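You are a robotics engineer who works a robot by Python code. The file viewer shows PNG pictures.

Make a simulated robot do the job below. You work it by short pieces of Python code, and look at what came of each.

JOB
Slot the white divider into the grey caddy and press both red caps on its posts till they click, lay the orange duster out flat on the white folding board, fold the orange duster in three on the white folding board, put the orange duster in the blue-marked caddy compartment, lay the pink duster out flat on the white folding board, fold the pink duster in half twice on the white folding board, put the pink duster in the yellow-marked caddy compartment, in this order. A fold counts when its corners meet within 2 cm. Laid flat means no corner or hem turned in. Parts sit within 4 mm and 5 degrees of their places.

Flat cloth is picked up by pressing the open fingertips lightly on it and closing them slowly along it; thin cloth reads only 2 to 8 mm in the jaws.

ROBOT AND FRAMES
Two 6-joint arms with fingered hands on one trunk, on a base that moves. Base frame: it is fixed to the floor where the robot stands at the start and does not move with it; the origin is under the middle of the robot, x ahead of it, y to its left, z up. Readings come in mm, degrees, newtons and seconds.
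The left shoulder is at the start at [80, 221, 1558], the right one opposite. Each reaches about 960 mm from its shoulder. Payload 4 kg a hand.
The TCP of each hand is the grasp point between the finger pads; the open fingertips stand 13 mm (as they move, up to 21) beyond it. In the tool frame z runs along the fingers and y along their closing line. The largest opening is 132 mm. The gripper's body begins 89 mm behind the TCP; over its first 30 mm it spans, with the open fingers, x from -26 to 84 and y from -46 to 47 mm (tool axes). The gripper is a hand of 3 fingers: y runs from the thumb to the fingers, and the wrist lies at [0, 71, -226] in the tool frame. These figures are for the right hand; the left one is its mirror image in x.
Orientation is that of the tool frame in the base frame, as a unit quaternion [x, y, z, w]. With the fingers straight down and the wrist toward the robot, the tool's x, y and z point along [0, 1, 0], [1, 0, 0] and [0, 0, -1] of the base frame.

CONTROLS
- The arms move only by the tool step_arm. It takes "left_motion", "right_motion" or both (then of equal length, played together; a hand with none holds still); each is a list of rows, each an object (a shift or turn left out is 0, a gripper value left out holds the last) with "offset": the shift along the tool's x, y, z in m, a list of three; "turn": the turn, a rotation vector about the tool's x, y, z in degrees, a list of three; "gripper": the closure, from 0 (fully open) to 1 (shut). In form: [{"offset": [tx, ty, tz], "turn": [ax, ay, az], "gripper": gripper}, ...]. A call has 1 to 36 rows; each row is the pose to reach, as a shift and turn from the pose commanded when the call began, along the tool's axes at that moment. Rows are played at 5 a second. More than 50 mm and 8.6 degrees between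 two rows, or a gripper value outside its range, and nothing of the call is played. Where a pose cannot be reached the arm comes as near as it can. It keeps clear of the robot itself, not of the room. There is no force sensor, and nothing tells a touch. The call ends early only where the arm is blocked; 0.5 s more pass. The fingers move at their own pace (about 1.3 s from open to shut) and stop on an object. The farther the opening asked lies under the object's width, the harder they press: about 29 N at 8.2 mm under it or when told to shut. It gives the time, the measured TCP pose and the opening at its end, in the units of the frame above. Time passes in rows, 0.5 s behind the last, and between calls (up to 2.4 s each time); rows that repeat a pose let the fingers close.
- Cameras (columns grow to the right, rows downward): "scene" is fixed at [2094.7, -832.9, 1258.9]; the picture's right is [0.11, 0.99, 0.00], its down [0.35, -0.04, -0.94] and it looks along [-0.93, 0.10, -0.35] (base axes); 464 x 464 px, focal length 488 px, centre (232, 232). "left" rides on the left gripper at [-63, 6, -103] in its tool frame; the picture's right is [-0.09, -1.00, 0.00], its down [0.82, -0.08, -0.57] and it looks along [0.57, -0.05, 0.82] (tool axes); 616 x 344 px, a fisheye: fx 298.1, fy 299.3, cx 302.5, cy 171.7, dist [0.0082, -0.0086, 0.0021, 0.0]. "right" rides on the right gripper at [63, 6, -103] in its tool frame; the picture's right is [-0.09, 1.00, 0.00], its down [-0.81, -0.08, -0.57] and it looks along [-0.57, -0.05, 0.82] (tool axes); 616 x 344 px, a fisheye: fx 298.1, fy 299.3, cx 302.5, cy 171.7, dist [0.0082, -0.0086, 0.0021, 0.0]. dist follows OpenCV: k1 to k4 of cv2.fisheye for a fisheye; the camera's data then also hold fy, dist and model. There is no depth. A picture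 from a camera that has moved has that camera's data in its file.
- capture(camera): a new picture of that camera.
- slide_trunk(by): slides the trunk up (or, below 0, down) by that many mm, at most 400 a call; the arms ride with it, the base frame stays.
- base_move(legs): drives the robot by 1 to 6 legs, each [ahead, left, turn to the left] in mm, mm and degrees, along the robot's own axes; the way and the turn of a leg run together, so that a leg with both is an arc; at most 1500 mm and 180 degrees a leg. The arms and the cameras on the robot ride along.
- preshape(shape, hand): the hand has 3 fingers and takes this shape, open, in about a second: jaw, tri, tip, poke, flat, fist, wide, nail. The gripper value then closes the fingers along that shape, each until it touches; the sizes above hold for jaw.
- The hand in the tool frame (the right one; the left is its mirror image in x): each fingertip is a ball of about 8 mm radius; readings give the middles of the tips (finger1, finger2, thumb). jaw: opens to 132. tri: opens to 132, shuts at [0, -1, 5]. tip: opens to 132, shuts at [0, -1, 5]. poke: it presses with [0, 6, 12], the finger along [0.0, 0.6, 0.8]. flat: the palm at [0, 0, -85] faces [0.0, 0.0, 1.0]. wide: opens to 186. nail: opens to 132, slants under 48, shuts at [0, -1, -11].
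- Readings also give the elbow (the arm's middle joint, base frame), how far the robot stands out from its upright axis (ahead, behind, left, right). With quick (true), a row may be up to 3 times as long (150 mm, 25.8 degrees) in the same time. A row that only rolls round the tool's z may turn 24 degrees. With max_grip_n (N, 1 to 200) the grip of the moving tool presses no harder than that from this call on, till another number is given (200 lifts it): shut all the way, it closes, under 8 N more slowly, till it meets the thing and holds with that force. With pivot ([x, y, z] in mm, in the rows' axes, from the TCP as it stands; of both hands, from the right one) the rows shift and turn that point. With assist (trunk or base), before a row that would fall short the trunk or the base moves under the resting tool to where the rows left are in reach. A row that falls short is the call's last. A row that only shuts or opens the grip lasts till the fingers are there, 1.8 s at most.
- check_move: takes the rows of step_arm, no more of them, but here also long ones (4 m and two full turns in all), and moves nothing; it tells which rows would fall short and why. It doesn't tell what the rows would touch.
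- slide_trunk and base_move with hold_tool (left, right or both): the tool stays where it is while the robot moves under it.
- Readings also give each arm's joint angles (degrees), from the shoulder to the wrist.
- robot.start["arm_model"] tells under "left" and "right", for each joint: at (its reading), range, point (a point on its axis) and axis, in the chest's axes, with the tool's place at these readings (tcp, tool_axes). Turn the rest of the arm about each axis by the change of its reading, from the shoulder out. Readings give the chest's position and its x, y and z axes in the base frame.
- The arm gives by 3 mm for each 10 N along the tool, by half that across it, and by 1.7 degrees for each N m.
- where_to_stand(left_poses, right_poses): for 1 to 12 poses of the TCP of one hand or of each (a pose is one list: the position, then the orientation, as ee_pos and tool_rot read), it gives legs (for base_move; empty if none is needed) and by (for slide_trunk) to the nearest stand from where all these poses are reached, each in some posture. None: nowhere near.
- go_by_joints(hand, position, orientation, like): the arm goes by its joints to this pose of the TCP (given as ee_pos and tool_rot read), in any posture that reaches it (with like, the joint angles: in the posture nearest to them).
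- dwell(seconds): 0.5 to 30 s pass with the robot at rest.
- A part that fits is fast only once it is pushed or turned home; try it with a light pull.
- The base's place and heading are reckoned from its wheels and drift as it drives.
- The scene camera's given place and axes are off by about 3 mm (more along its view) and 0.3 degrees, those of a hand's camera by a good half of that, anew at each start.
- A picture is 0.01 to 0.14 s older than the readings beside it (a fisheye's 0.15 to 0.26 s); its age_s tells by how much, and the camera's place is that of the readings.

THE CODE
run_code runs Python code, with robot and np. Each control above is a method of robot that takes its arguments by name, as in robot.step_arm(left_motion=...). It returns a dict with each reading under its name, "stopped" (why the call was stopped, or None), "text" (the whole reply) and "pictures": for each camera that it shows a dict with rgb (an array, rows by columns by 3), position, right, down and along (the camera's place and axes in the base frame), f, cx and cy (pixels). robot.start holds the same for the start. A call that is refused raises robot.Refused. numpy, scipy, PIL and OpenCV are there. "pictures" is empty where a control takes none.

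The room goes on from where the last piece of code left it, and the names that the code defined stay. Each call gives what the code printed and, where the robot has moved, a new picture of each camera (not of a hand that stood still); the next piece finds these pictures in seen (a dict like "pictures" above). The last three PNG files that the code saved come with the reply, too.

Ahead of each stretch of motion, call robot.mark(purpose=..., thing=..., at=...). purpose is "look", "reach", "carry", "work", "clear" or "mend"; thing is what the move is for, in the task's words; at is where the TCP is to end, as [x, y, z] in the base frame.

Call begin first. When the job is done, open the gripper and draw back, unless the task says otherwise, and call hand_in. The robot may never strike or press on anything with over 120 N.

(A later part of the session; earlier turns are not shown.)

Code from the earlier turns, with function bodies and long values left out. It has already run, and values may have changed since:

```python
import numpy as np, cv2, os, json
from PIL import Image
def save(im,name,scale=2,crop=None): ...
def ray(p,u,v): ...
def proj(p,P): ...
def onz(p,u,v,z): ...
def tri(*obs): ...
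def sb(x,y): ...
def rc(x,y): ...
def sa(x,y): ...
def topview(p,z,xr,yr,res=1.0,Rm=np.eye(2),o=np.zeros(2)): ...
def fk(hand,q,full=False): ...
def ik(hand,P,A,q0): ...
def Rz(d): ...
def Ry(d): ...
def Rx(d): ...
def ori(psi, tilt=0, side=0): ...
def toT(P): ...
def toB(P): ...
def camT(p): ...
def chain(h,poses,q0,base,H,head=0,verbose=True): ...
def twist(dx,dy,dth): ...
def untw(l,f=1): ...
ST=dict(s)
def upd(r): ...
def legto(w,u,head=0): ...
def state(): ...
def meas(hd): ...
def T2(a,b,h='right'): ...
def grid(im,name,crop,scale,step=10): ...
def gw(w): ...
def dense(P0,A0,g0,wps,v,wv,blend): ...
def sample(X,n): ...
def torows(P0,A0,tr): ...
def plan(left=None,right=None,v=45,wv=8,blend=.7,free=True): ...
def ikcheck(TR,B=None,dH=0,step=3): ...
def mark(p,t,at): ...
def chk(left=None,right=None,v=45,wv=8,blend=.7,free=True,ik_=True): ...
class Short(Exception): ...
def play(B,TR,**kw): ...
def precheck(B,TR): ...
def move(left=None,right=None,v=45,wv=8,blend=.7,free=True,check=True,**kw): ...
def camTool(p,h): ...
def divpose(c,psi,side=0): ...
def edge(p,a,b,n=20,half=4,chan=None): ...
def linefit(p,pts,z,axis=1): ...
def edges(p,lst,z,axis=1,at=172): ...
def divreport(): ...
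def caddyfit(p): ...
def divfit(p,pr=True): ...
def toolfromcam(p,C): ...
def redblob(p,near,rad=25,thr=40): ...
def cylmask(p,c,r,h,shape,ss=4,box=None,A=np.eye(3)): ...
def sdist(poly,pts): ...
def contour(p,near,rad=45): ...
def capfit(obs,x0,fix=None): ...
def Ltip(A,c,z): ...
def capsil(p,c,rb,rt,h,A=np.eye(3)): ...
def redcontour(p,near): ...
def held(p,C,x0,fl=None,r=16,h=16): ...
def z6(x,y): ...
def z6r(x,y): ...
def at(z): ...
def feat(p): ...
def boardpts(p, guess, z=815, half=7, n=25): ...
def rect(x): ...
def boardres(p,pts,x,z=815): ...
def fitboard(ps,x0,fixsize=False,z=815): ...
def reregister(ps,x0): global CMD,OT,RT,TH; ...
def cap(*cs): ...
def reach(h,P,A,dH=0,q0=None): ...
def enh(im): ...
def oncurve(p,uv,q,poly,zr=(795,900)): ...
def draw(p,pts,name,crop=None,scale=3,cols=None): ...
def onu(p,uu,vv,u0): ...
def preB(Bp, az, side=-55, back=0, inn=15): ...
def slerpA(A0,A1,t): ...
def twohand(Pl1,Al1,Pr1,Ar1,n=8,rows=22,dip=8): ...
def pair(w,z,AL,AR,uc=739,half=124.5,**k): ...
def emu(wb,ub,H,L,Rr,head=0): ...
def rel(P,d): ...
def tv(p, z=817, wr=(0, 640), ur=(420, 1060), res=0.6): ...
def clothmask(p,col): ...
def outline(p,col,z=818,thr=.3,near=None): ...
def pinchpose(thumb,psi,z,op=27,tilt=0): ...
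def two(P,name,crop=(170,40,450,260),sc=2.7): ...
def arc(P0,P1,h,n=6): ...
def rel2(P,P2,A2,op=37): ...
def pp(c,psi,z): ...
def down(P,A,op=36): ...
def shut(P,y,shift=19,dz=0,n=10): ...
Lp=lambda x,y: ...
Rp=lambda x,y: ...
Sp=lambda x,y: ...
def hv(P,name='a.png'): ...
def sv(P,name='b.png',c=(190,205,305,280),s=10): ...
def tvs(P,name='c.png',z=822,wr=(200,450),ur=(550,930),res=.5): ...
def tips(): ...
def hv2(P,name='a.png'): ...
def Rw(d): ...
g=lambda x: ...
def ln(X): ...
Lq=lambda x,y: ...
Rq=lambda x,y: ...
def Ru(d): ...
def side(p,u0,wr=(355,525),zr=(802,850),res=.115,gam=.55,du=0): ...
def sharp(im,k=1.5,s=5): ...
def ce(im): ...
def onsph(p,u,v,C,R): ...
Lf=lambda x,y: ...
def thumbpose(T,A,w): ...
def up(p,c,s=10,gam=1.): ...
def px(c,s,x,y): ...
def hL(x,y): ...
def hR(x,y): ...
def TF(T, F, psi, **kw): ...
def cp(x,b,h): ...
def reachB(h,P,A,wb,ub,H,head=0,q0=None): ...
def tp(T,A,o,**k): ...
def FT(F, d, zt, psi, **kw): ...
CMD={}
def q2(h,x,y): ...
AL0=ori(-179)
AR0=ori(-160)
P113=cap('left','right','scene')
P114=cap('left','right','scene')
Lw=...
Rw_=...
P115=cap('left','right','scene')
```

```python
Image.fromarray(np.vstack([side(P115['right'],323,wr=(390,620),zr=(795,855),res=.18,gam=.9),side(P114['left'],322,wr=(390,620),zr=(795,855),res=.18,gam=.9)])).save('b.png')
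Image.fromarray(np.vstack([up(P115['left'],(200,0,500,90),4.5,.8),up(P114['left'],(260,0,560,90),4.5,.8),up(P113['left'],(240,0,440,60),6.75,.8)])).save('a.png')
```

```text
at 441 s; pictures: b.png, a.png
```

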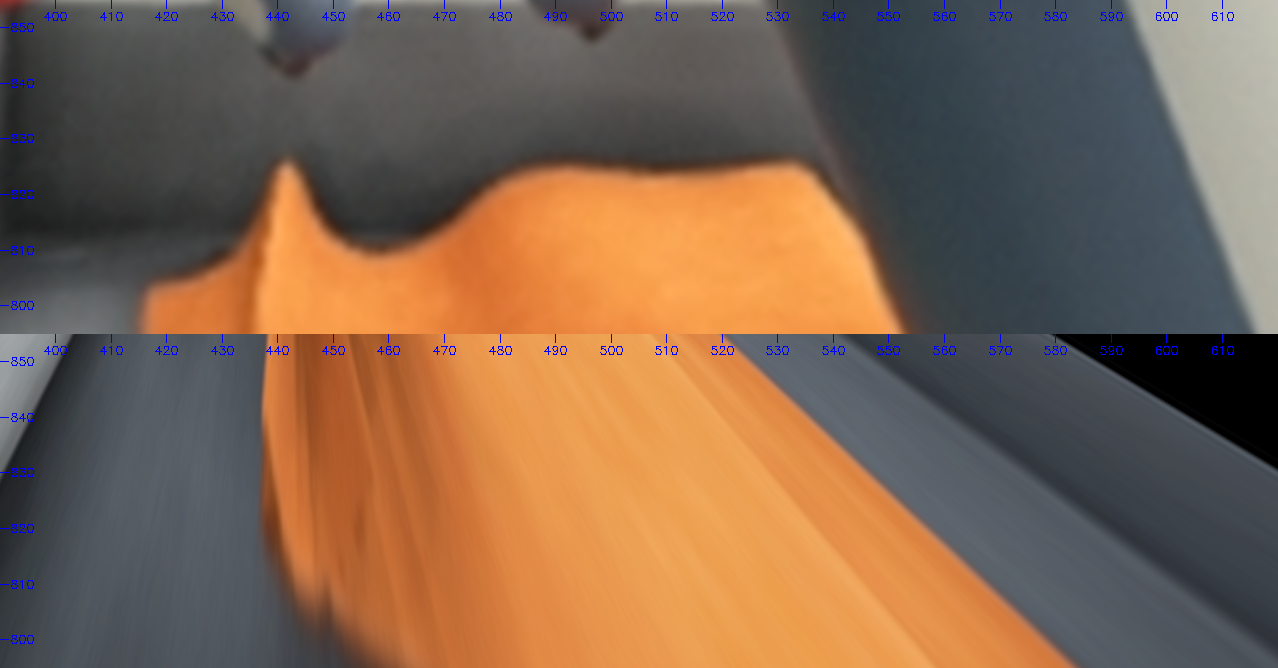

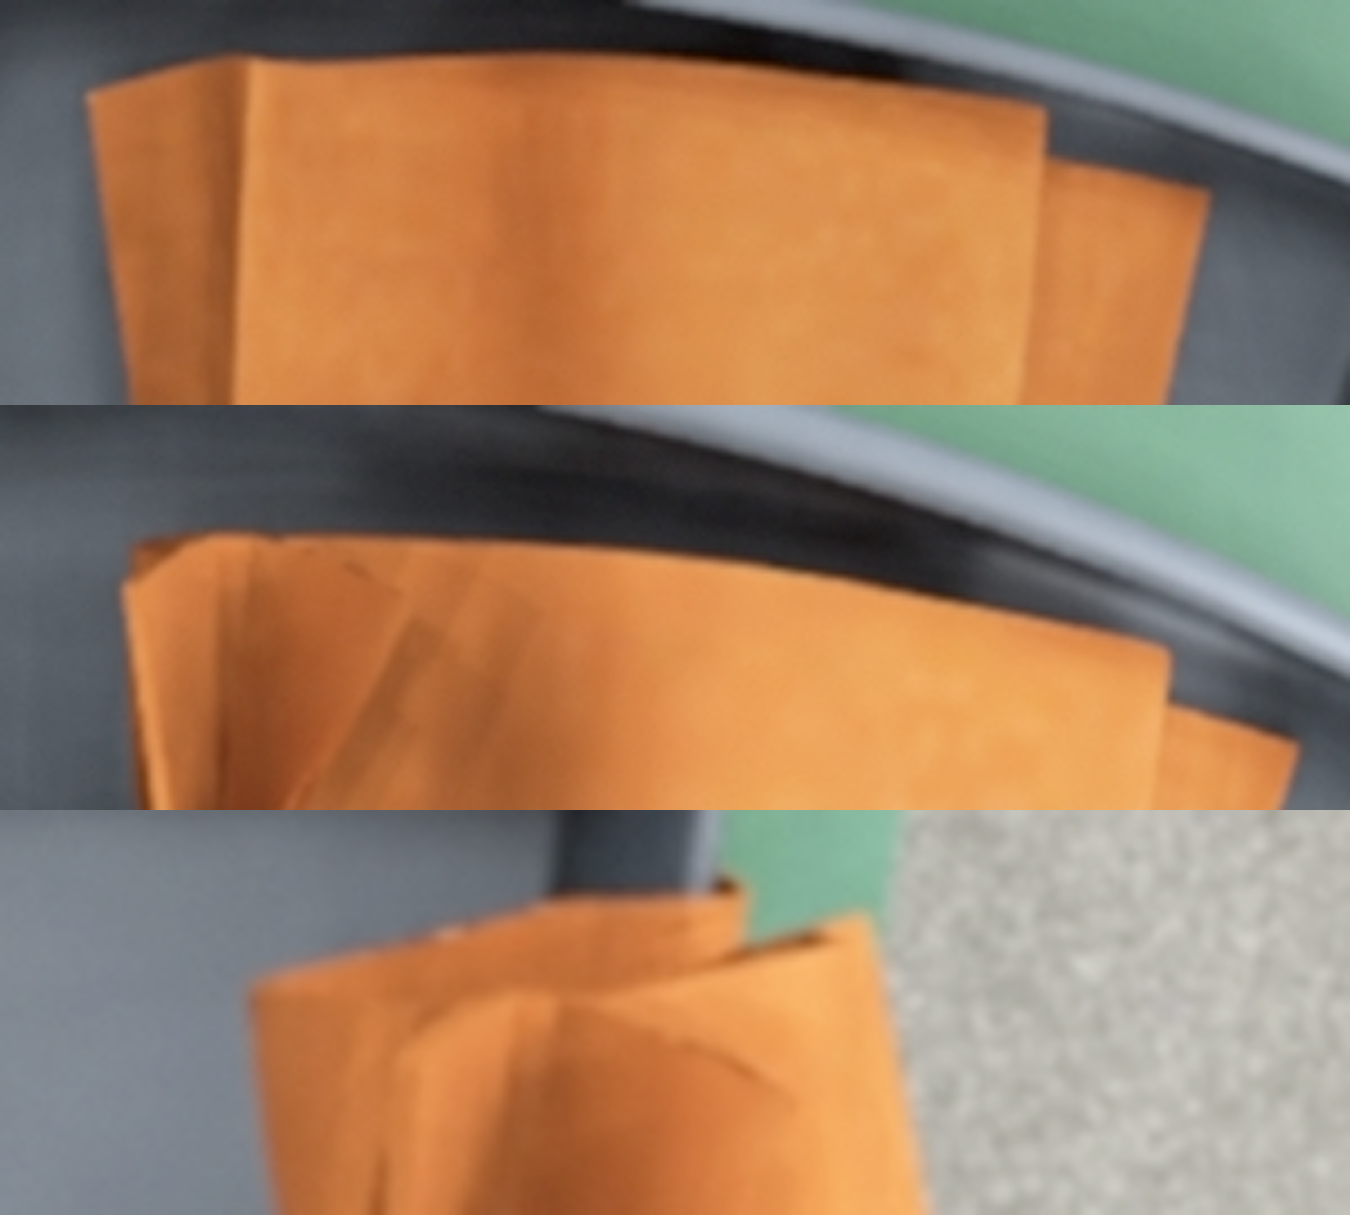

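```python
def FP(F,A,o,**k): return dict(p=np.array(F,float)-A@np.array([0,o/2+8.5,5.]),A=A,g=gw(o),**k)
A=ori(-188,0.3); F=np.array([430,290,813.])
mark('mend','orange duster, smooth the layers',FP(F,A,34)['p'])
move(left=[FP(F+[2,0,32],A,34,n=3),FP(F+[0,0,8],A,34,v=8),FP(F,A,34,v=3.5),dict(n=.5)],free=False,blend=.3)
tips(); print(ST['left_fingertips'])
P116=cap('left','right'); hv2(P116)
```

```text
left at [455.9 284.9 820.5] err [ 0.6 -1.6  2.6] rot [ 0.3 -0.1 -0.1] w 34.8 H 1451.4 t 443.3
left [[433.0, 300.1, 815.7], [429.5, 276.2, 816.1], [481.0, 281.4, 815.3]]
right [[445.9, 56.1, 880.6], [440.0, 79.4, 880.6], [485.0, 78.5, 880.3]]
[[-11.8, 24.8, 4.9], [12.3, 24.9, 4.4], [0.0, -25.4, 5.1]]
at 443 s; pictures: scene, left, a.png
```

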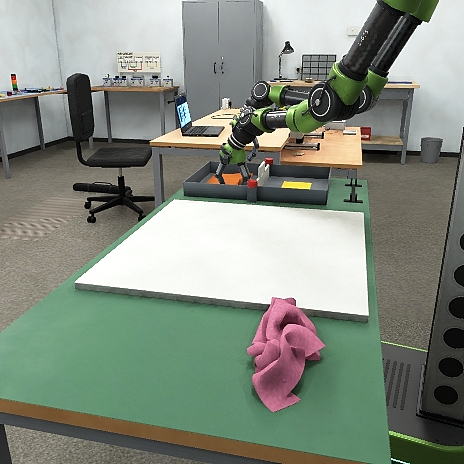

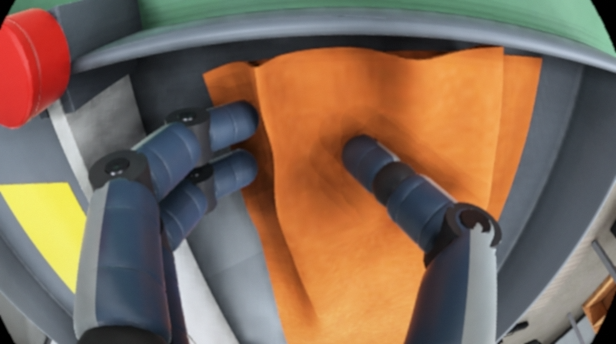

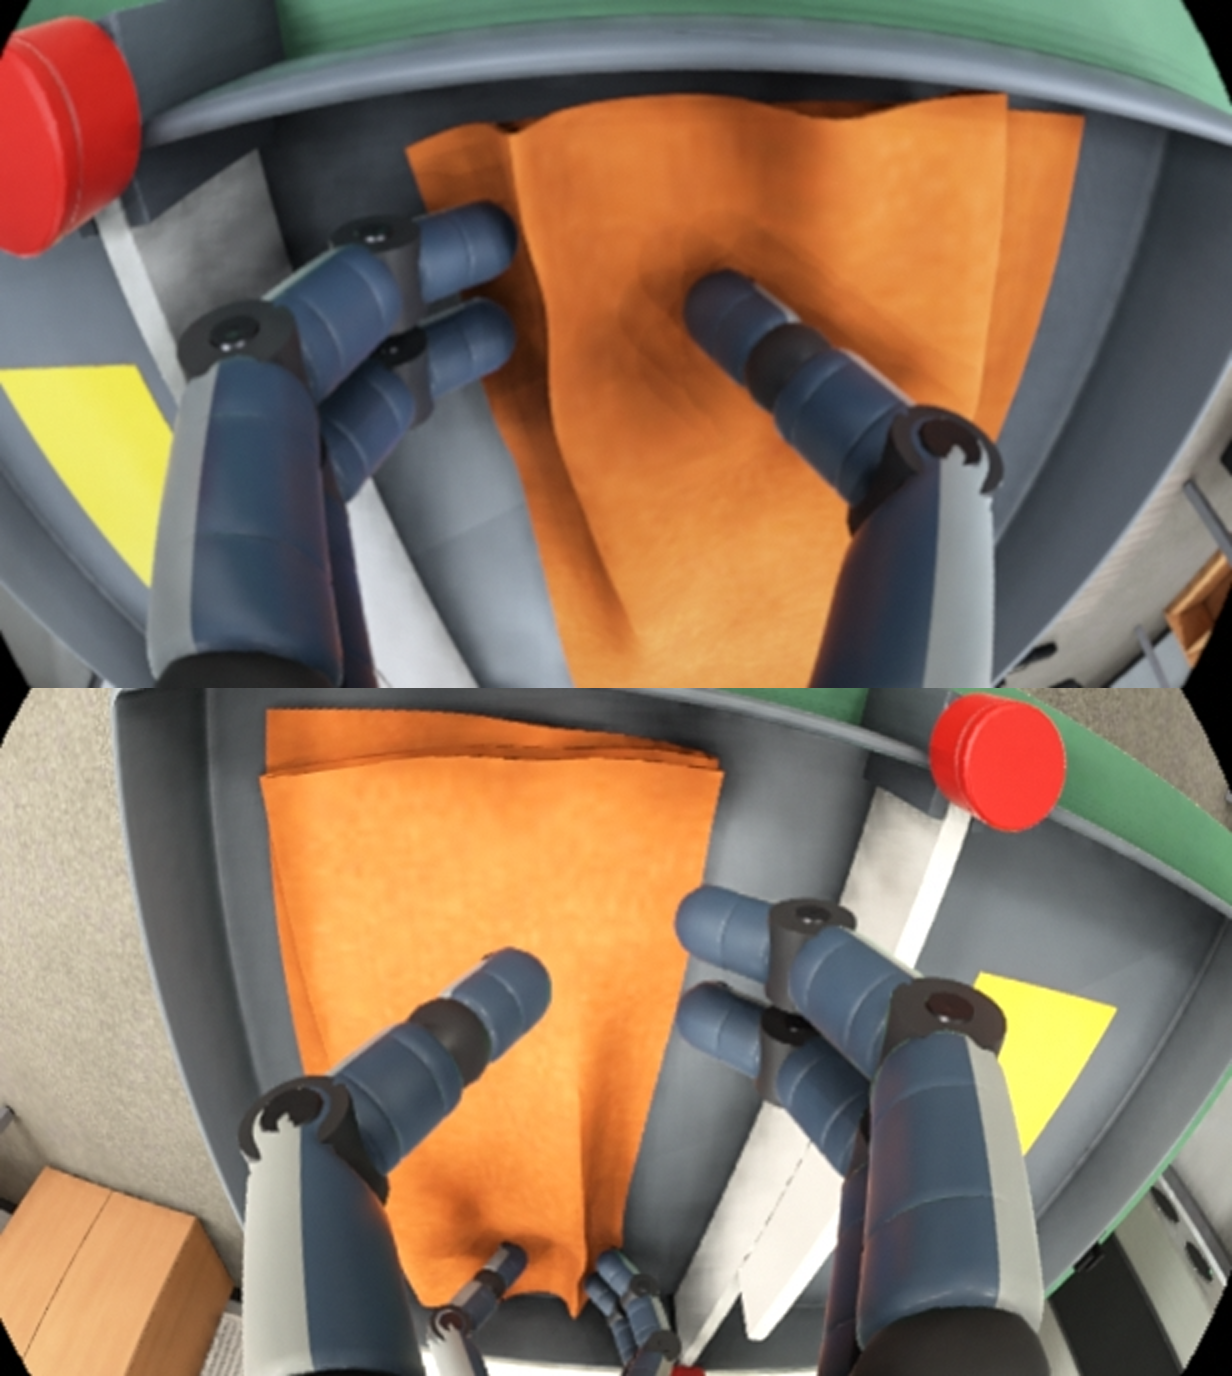

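```python
move(left=[FP(F+[0,0,-.5],A,64,n=6),dict(n=.5)],free=False,blend=.2)
tips(); print(ST['left_fingertips'])
P117=cap('left','right'); hv2(P117)
tvs(P117,'c.png',z=806,wr=(360,630),ur=(-10,360),res=.42)
```

```text
left at [469.8 283.8 818.5] err [-0.4 -0.5  1.2] rot [ 0.3 -0.  -0.1] w 46.0 H 1451.3 t 445.9
left [[438.8, 300.3, 813.5], [438.6, 277.0, 814.9], [497.4, 279.8, 815.1]]
right [[445.5, 55.8, 880.3], [439.6, 79.0, 880.3], [484.6, 78.1, 880.0]]
[[-11.9, 32.9, 5.2], [11.2, 29.9, 3.7], [0.1, -27.9, 3.2]]
at 446 s; pictures: scene, left, a.png, c.png
```

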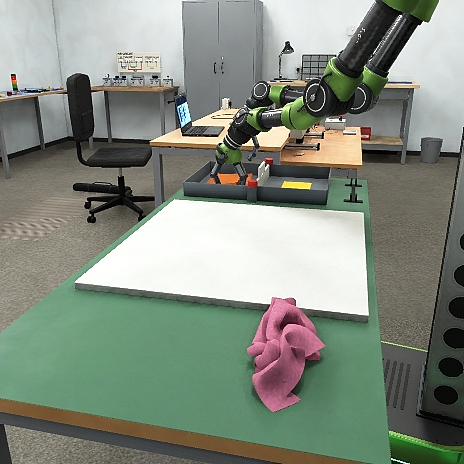

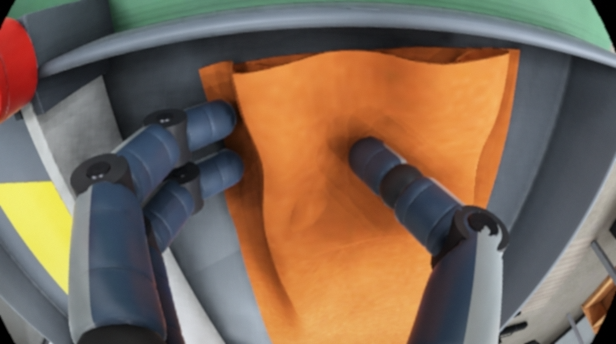

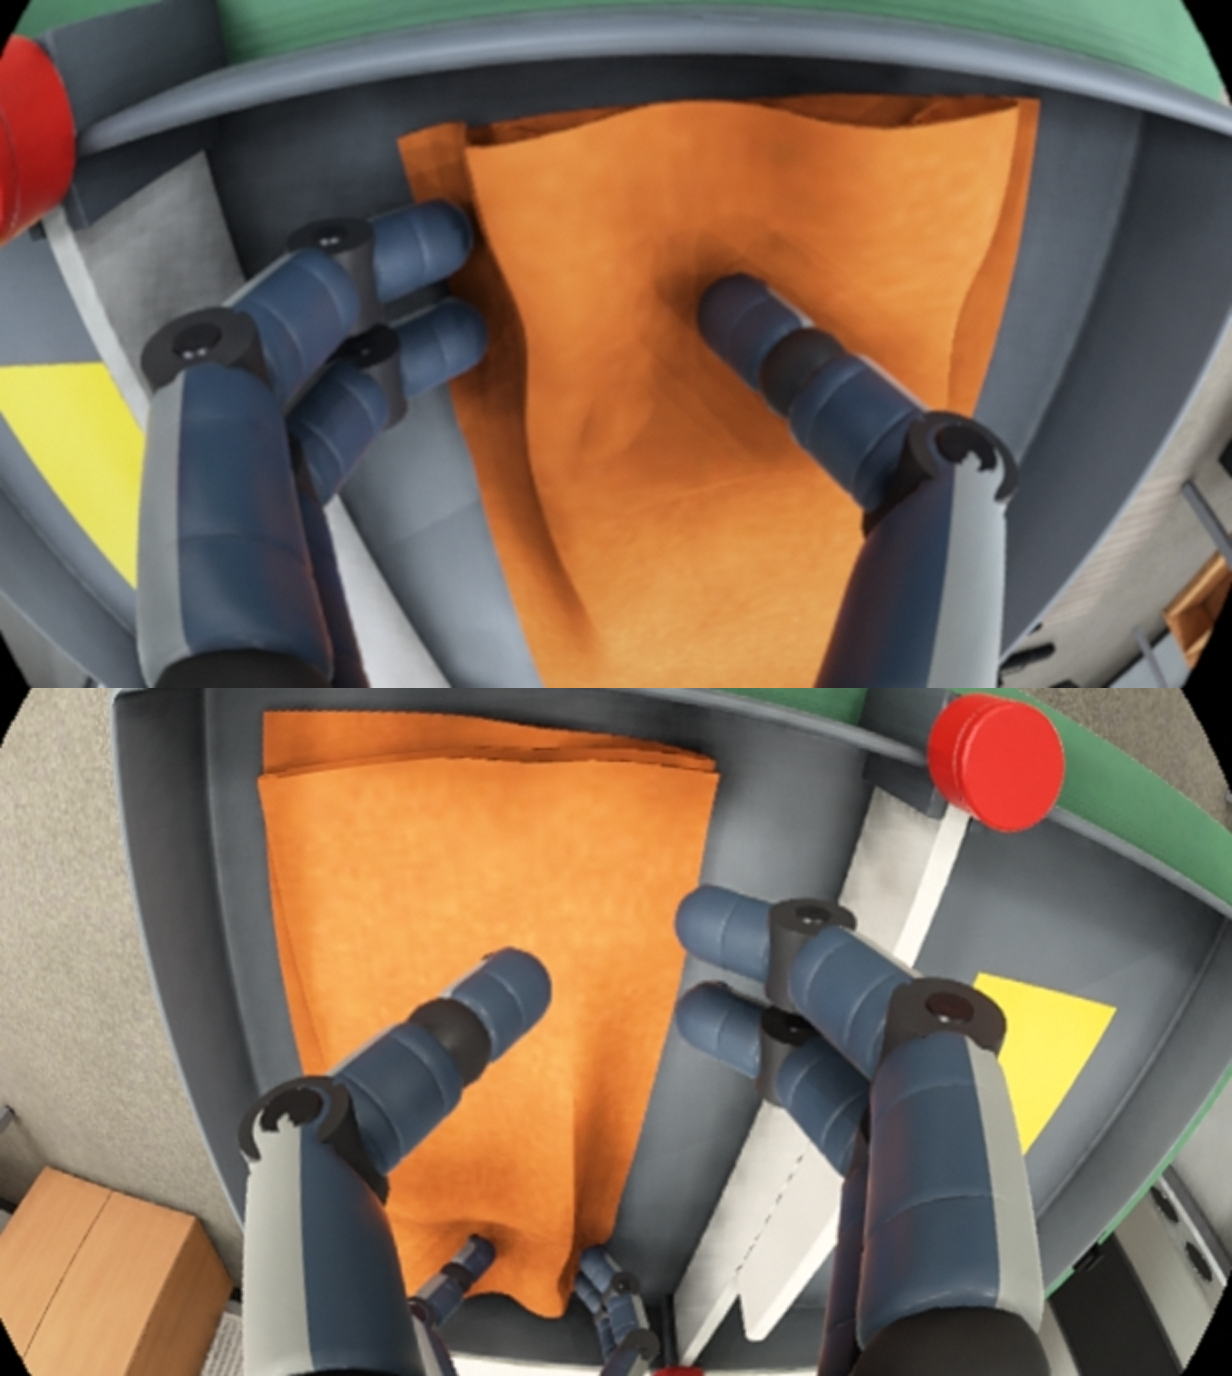

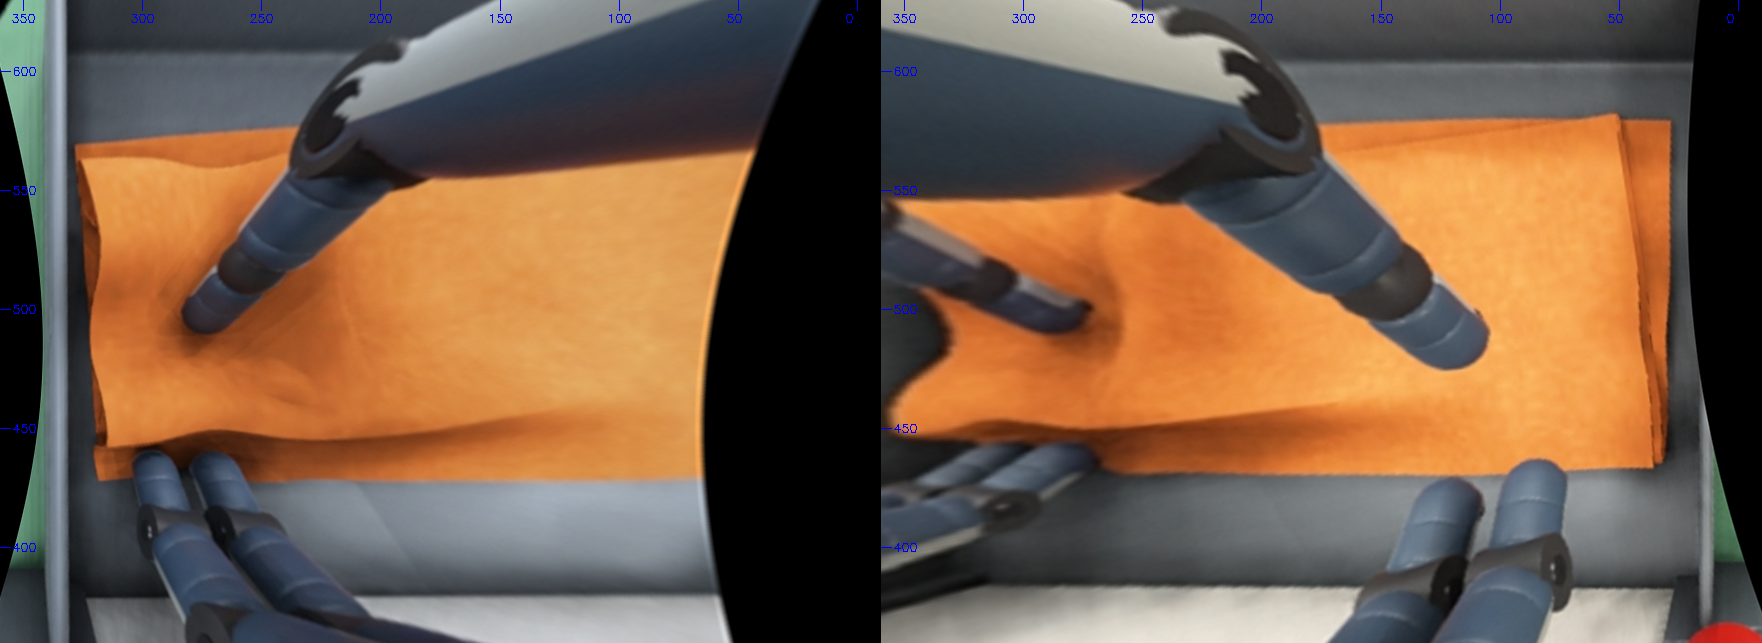

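```python
Pl,Al=CMD['left']
A=ori(-170,.5)
Lw=[dict(p=Pl+[0,0,12],g=gw(50),n=2),dict(p=[480,280,866],g=gw(40),n=4),dict(n=11)]
Rw_=[dict(p=[520,86,850],A=A,g=gw(22),n=4),dict(p=[536,88,828],n=2),dict(p=[538,88,819.5],n=2.5),dict(p=[536,71,819.5],n=4),dict(p=[534,72,834],n=2),dict(p=[505,74,872],n=2.5)]
move(left=Lw,right=Rw_,free=False,blend=.3)
P118=cap('left','right'); hv2(P118)
tvs(P118,'c.png',z=806,wr=(360,630),ur=(-10,360),res=.42)
Image.fromarray(np.vstack([side(P118['right'],323,wr=(390,620),zr=(795,855),res=.18,gam=.9),side(P118['left'],33,wr=(390,620),zr=(795,855),res=.18,gam=.9)])).save('b.png')
```

```text
left at [480.1 280.  866.3] err [0.1 0.  0.3] rot [0.3 0.1 0.1] w 38.6 H 1451.8 t 450.0
  right at [507.   72.3 872.5] err [ 2.  -1.7  0.5] rot [-0.1  0.1 -0.1] w 22.7 H 1451.8 t 450.0
at 450 s; pictures: scene, right, left, a.png, c.png, b.png
```

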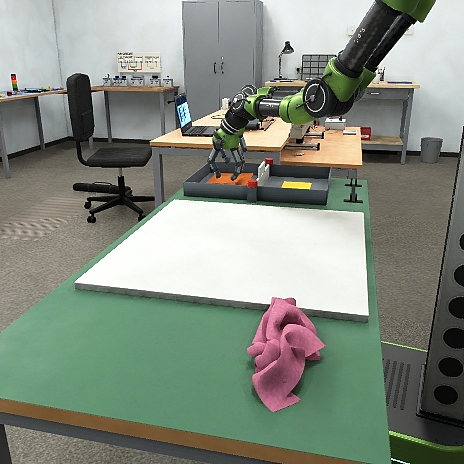

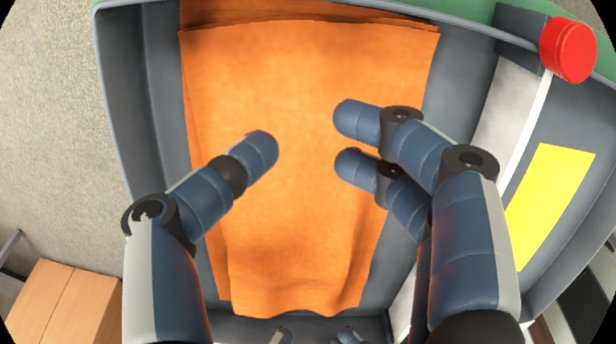

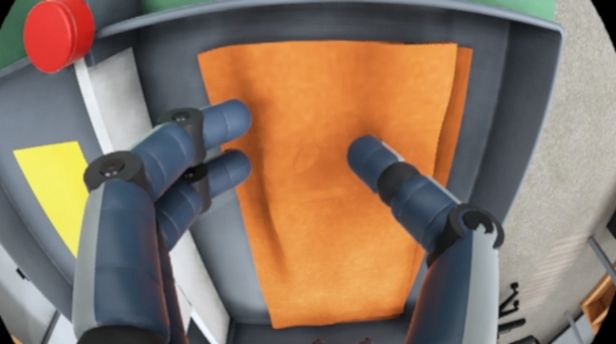

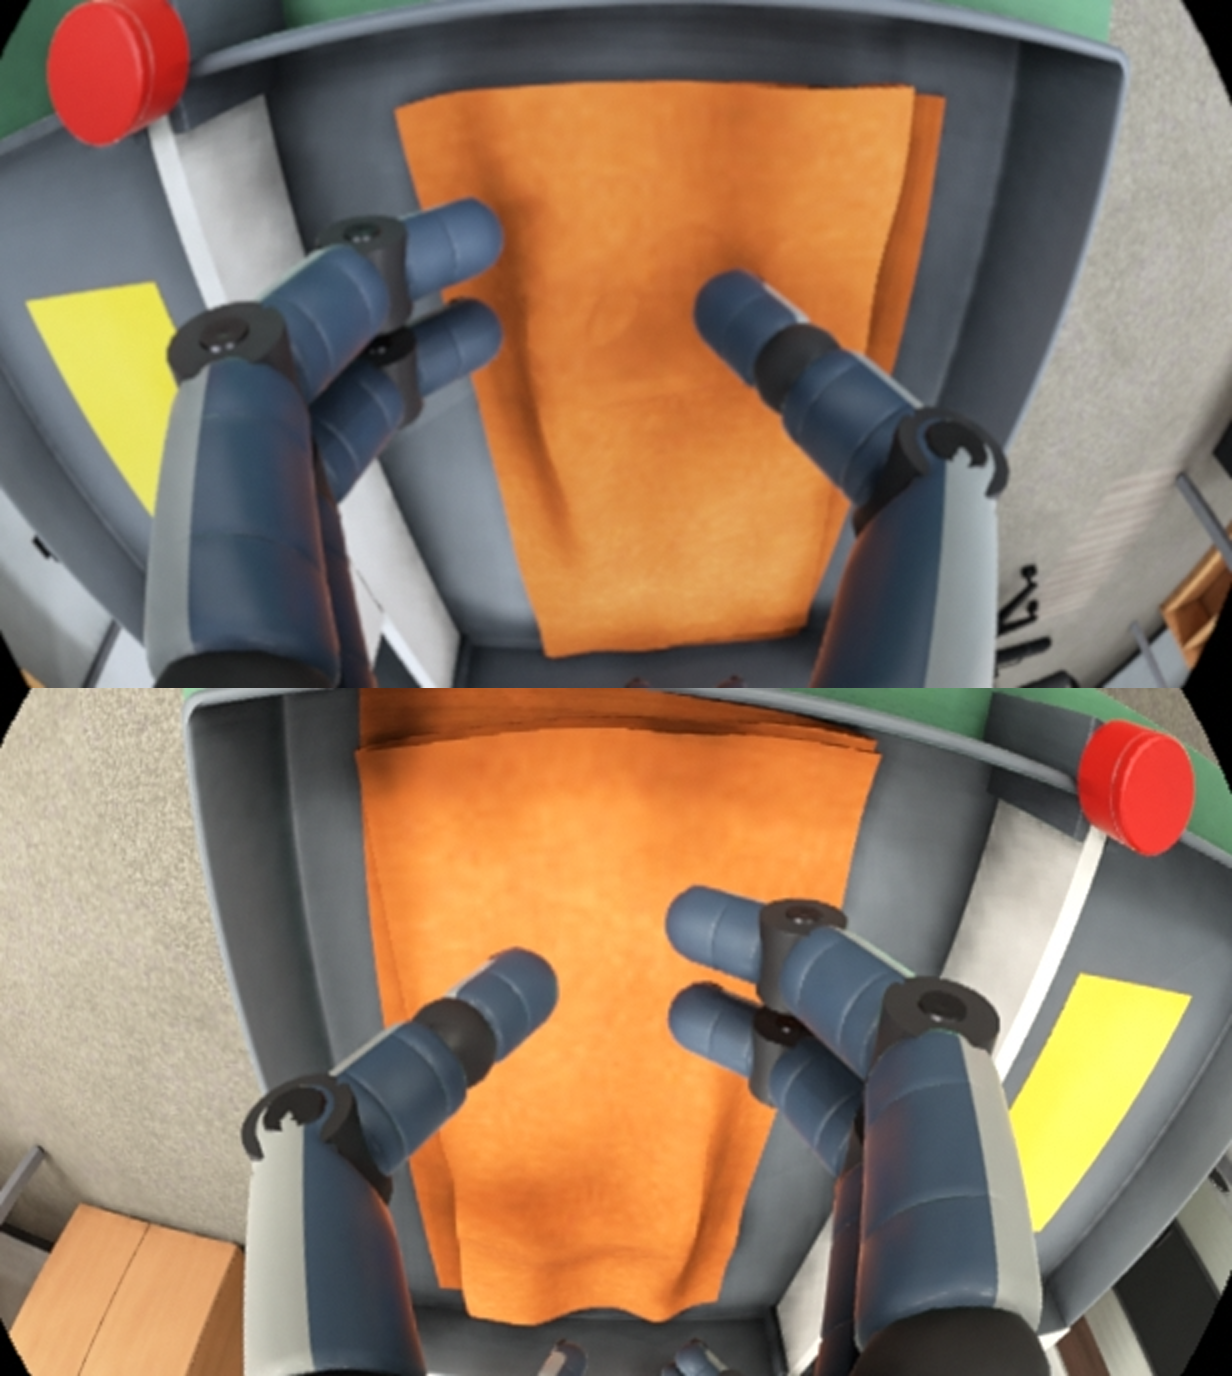

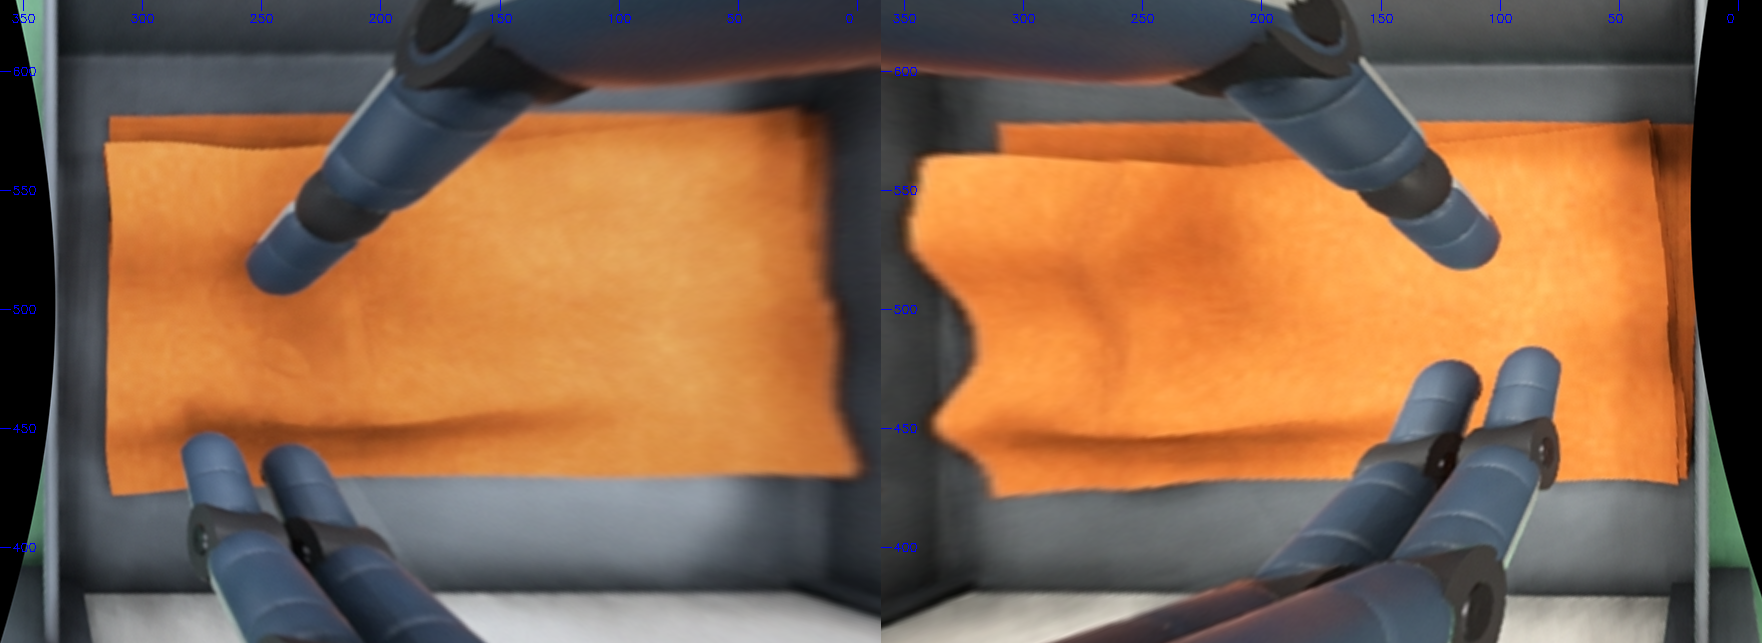

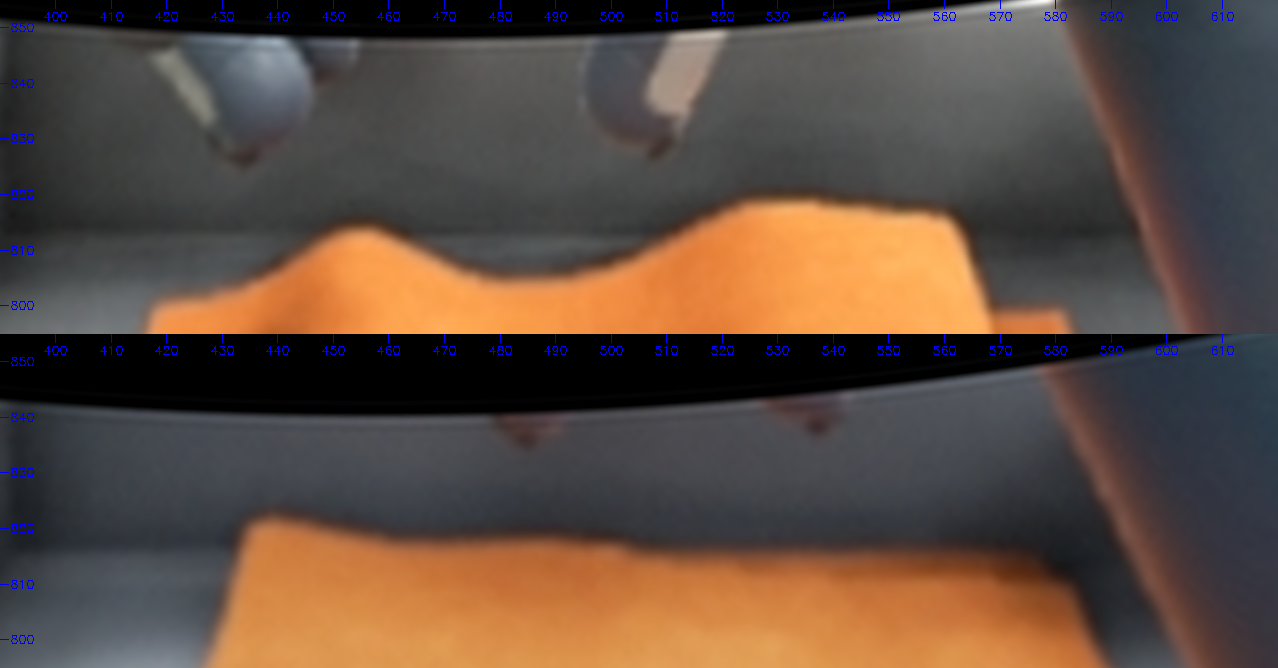

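```python
A=ori(-182,0)
Lw=[dict(p=[478,282,838],A=A,g=gw(6),n=3),dict(p=[484,284,823],n=2),dict(p=[530,287,822.5],v=8),dict(p=[558,290,822],v=6),dict(p=[559,290,818.5],n=1.5),dict(n=.5)]
move(left=Lw,free=False,blend=.3)
tips()
P119=cap('left','right'); hv2(P119)
tvs(P119,'c.png',z=806,wr=(360,630),ur=(-10,360),res=.42)
```

```text
left 19 rows; end q [ -25.   50.    0.   12.  -41.  -31. -117.] short: [(11, 3, [-27.0, 50.0, 0.0, 12.0, -41.0, -34.0, -116.0]), (13, 8, [-26.0, 50.0, 0.0, 12.0, -41.0, -33.0, -117.0]), (15, 14, [-25.0, 50.0, 0.0, 12.0, -41.0, -32.0, -117.0]), (17, 17, [-25.0, 50.0, 0.0, 12.0, -41.0, -31.0, -117.0]), (18, 18, [-25.0, 50.0, 0.0, 12.0, -41.0, -31.0, -117.0])]
Traceback (most recent call last):
  File "code213", line 4, in <module>
    move(left=Lw,free=False,blend=.3)
    ~~~~^^^^^^^^^^^^^^^^^^^^^^^^^^^^^
  File "code16", line 31, in move
    ikcheck(TR,step=2); raise Short('not moved: '+t[:800])
                        ^^^^^^^^^^^^^^^^^^^^^^^^^^^^^^^^^^
Short: not moved: left hand would fall short: row 13, 14, 15, 16, 17, 18, 19 (row 13: the arm is stretched; short by 7.0 mm and 0.0 degrees; the last pose is in reach with the trunk moved by -50.0 mm; with assist the robot looks for a place from which the rows are in reach)
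at 450 s; pictures: scene
```

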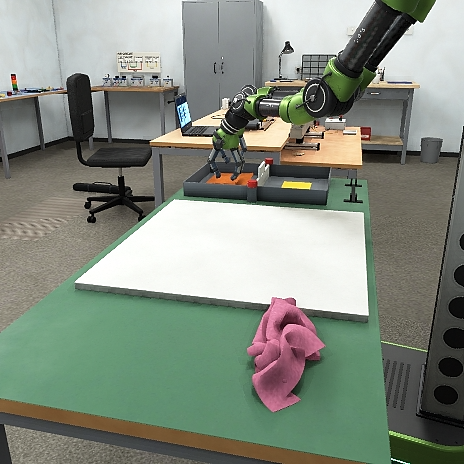

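```python
A=Rw(-9)@ori(-182,0)
Lw=[dict(p=[480,282,840],A=A,g=gw(4),n=3),dict(p=[488,284,824.5],n=2),dict(p=[534,287,824],v=8),dict(p=[565,290,823.5],v=6),dict(p=[566,290,820],n=1.5),dict(n=.5)]
move(left=Lw,free=False,blend=.3)
tips()
P119=cap('left','right'); hv2(P119)
tvs(P119,'c.png',z=806,wr=(360,630),ur=(-10,360),res=.42)
```

```text
left 19 rows; end q [ -26.   49.    0.   12.  -59.  -30. -101.] short: [(15, 5, [-27.0, 49.0, 0.0, 12.0, -58.0, -31.0, -101.0]), (17, 9, [-26.0, 49.0, 0.0, 12.0, -59.0, -30.0, -101.0]), (18, 9, [-26.0, 49.0, 0.0, 12.0, -59.0, -30.0, -101.0])]
Traceback (most recent call last):
  File "code214", line 4, in <module>
    move(left=Lw,free=False,blend=.3)
    ~~~~^^^^^^^^^^^^^^^^^^^^^^^^^^^^^
  File "code16", line 31, in move
    ikcheck(TR,step=2); raise Short('not moved: '+t[:800])
                        ^^^^^^^^^^^^^^^^^^^^^^^^^^^^^^^^^^
Short: not moved: left hand would fall short: row 16, 17, 18, 19 (row 16: the arm is stretched; short by 6.0 mm and 0.0 degrees; the last pose is in reach with the trunk moved by -150.0 mm; with assist the robot looks for a place from which the rows are in reach)
at 450 s; pictures: scene
```

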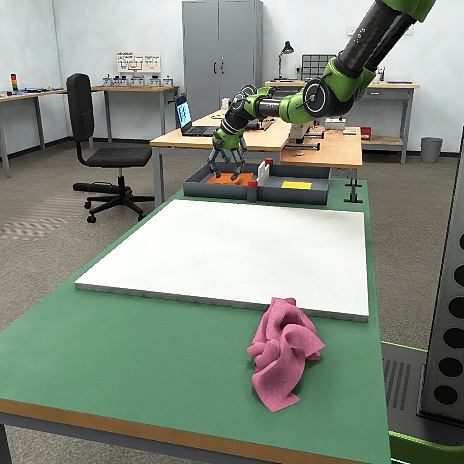

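```python
for ps_ in(-182,-195,-205):
  for ru in(0,-6,-12):
    print(ps_,ru,[ (t,reach('left',[566,290,820],Ru(ru)@Rw(t)@ori(ps_))[1],reach('left',[566,290,820],Ru(ru)@Rw(t)@ori(ps_))[0][3]) for t in(-9,-15,-20)])
```

```text
-182 0 [(-9, 9.0, 12.0), (-15, 3.5, 12.0), (-20, 0.6, 12.0)]
-182 -6 [(-9, 0.9, 12.0), (-15, 0.0, 26.0), (-20, 0.0, 29.0)]
-182 -12 [(-9, 0.0, 28.0), (-15, 0.0, 34.0), (-20, 0.0, 36.0)]
-195 0 [(-9, 3.8, 12.0), (-15, 0.0, 22.0), (-20, 0.0, 27.0)]
-195 -6 [(-9, 0.0, 24.0), (-15, 0.0, 32.0), (-20, 0.0, 34.0)]
-195 -12 [(-9, 0.0, 31.0), (-15, 0.0, 37.0), (-20, 0.0, 38.0)]
-205 0 [(-9, 1.3, 12.0), (-15, 0.0, 27.0), (-20, 0.0, 31.0)]
-205 -6 [(-9, 0.0, 27.0), (-15, 0.0, 34.0), (-20, 0.0, 37.0)]
-205 -12 [(-9, 0.0, 32.0), (-15, 0.0, 38.0), (-20, 0.0, 40.0)]
at 450 s; pictures: none, as the robot has not moved
```

```python
A=Ru(-3)@Rw(-13)@ori(-192,0)
Lw=[dict(p=[484,282,842],A=A,g=gw(4),n=3),dict(p=[492,284,825.5],n=2),dict(p=[538,287,825.2],v=8),dict(p=[570,289,824.5],v=6),dict(p=[571,289,820.5],n=1.5),dict(n=.5)]
move(left=Lw,free=False,blend=.3)
tips()
P119=cap('left','right'); hv2(P119)
tvs(P119,'c.png',z=806,wr=(360,630),ur=(-10,360),res=.42)
```

```text
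left at [572.5 287.4 822.6] err [ 1.5 -1.6  2.1] rot [ 0.1  0.2 -0.1] w 4.9 H 1451.9 t 454.3
left [[567.4, 300.6, 815.5], [562.5, 276.9, 815.7], [584.1, 285.1, 820.8]]
right [[489.6, 59.1, 867.2], [486.2, 82.6, 867.7], [527.2, 77.5, 868.3]]
at 454 s; pictures: scene, left, a.png, c.png
```

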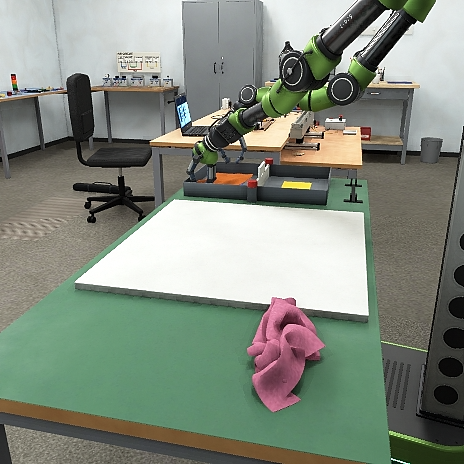

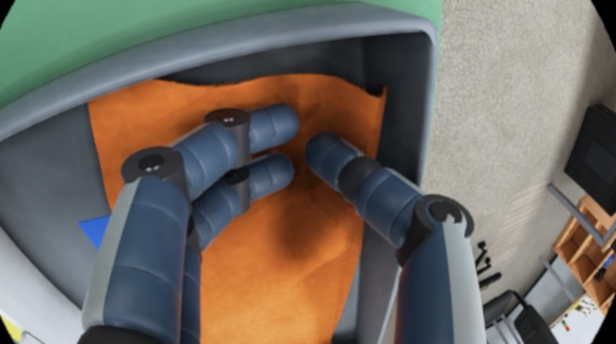

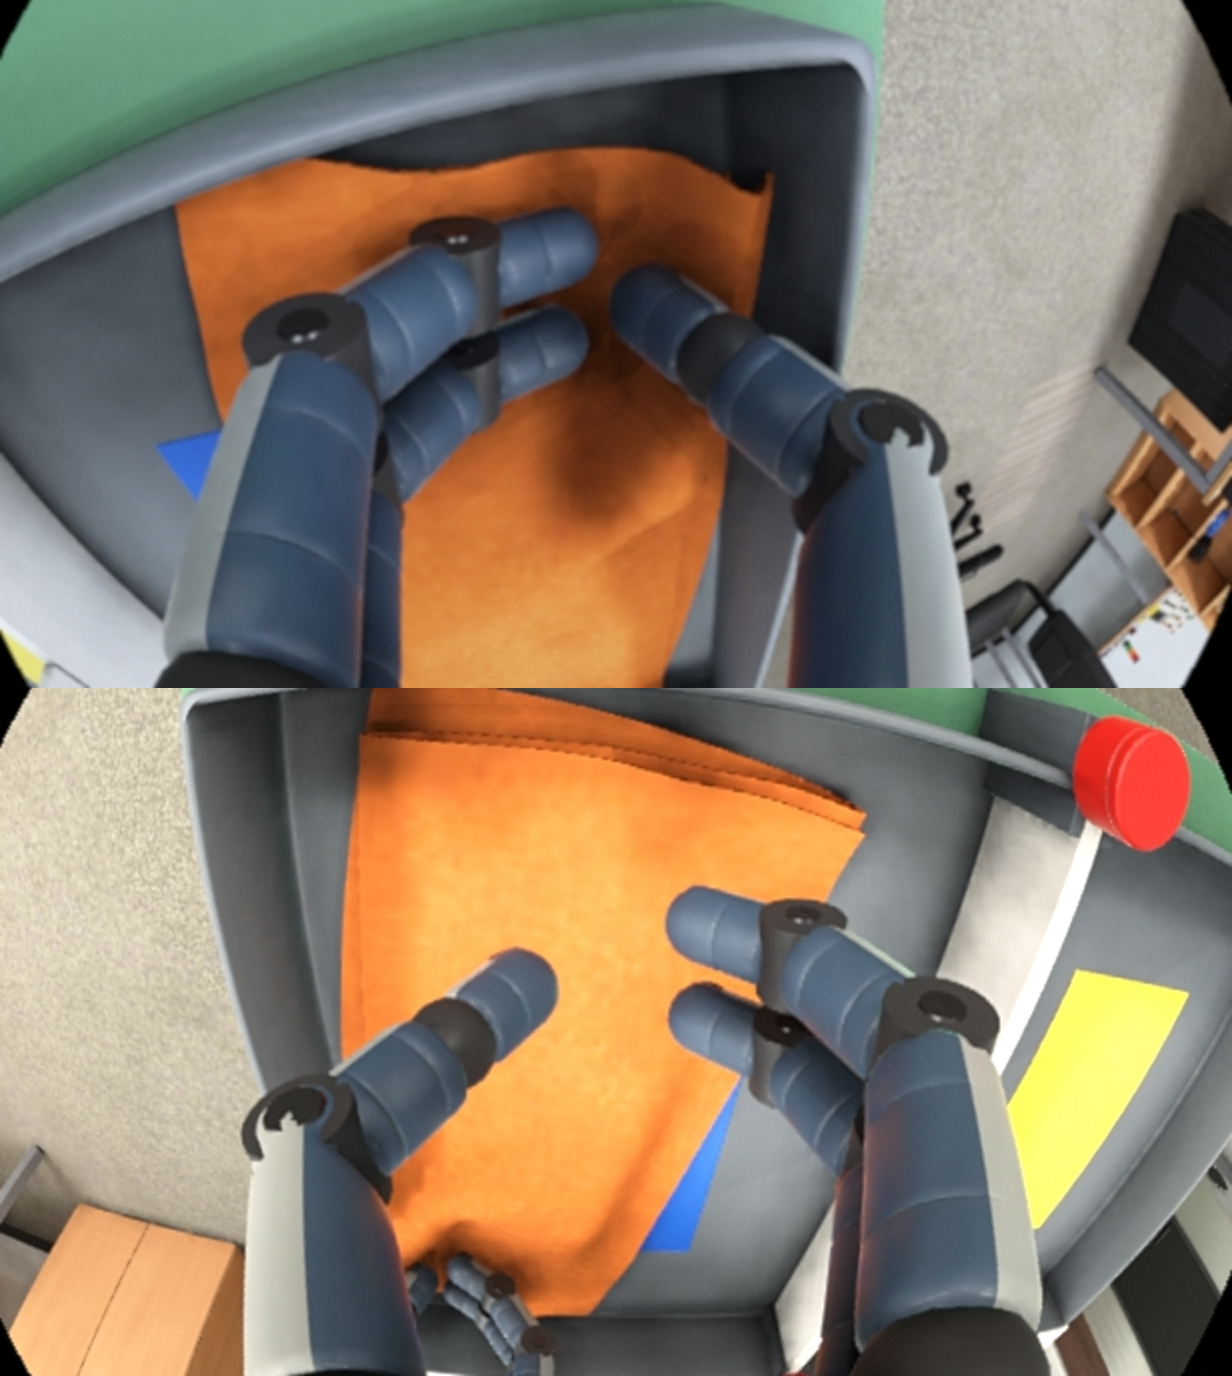

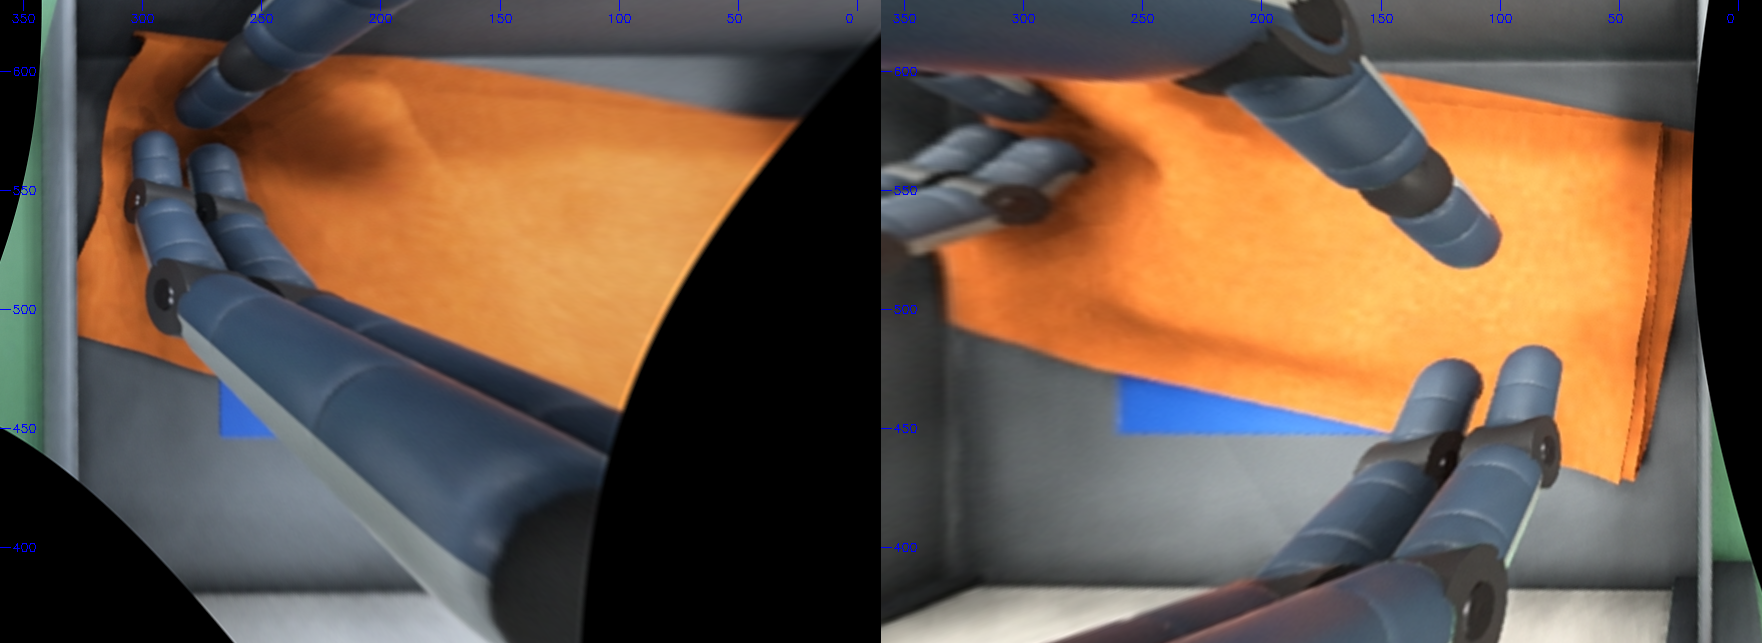

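```python
Lw=[dict(p=[516,288,820.8],v=8),dict(p=[516,288,836],n=2),dict(p=[490,282,872],A=ori(-185),g=gw(44),n=4)]
move(left=Lw,free=False,blend=.3)
P120=cap('left','right'); hv2(P120)
tvs(P120,'c.png',z=806,wr=(360,630),ur=(-10,360),res=.42)
Image.fromarray(np.vstack([side(P120['right'],318,wr=(390,620),zr=(790,850),res=.18,gam=.9),side(P120['left'],30,wr=(390,620),zr=(790,850),res=.18,gam=.9)])).save('b.png')
```

```text
left at [490.4 282.2 872. ] err [0.4 0.2 0. ] rot [0.2 0.3 0.3] w 44.2 H 1452.1 t 457.7
at 458 s; pictures: scene, left, a.png, c.png, b.png
```

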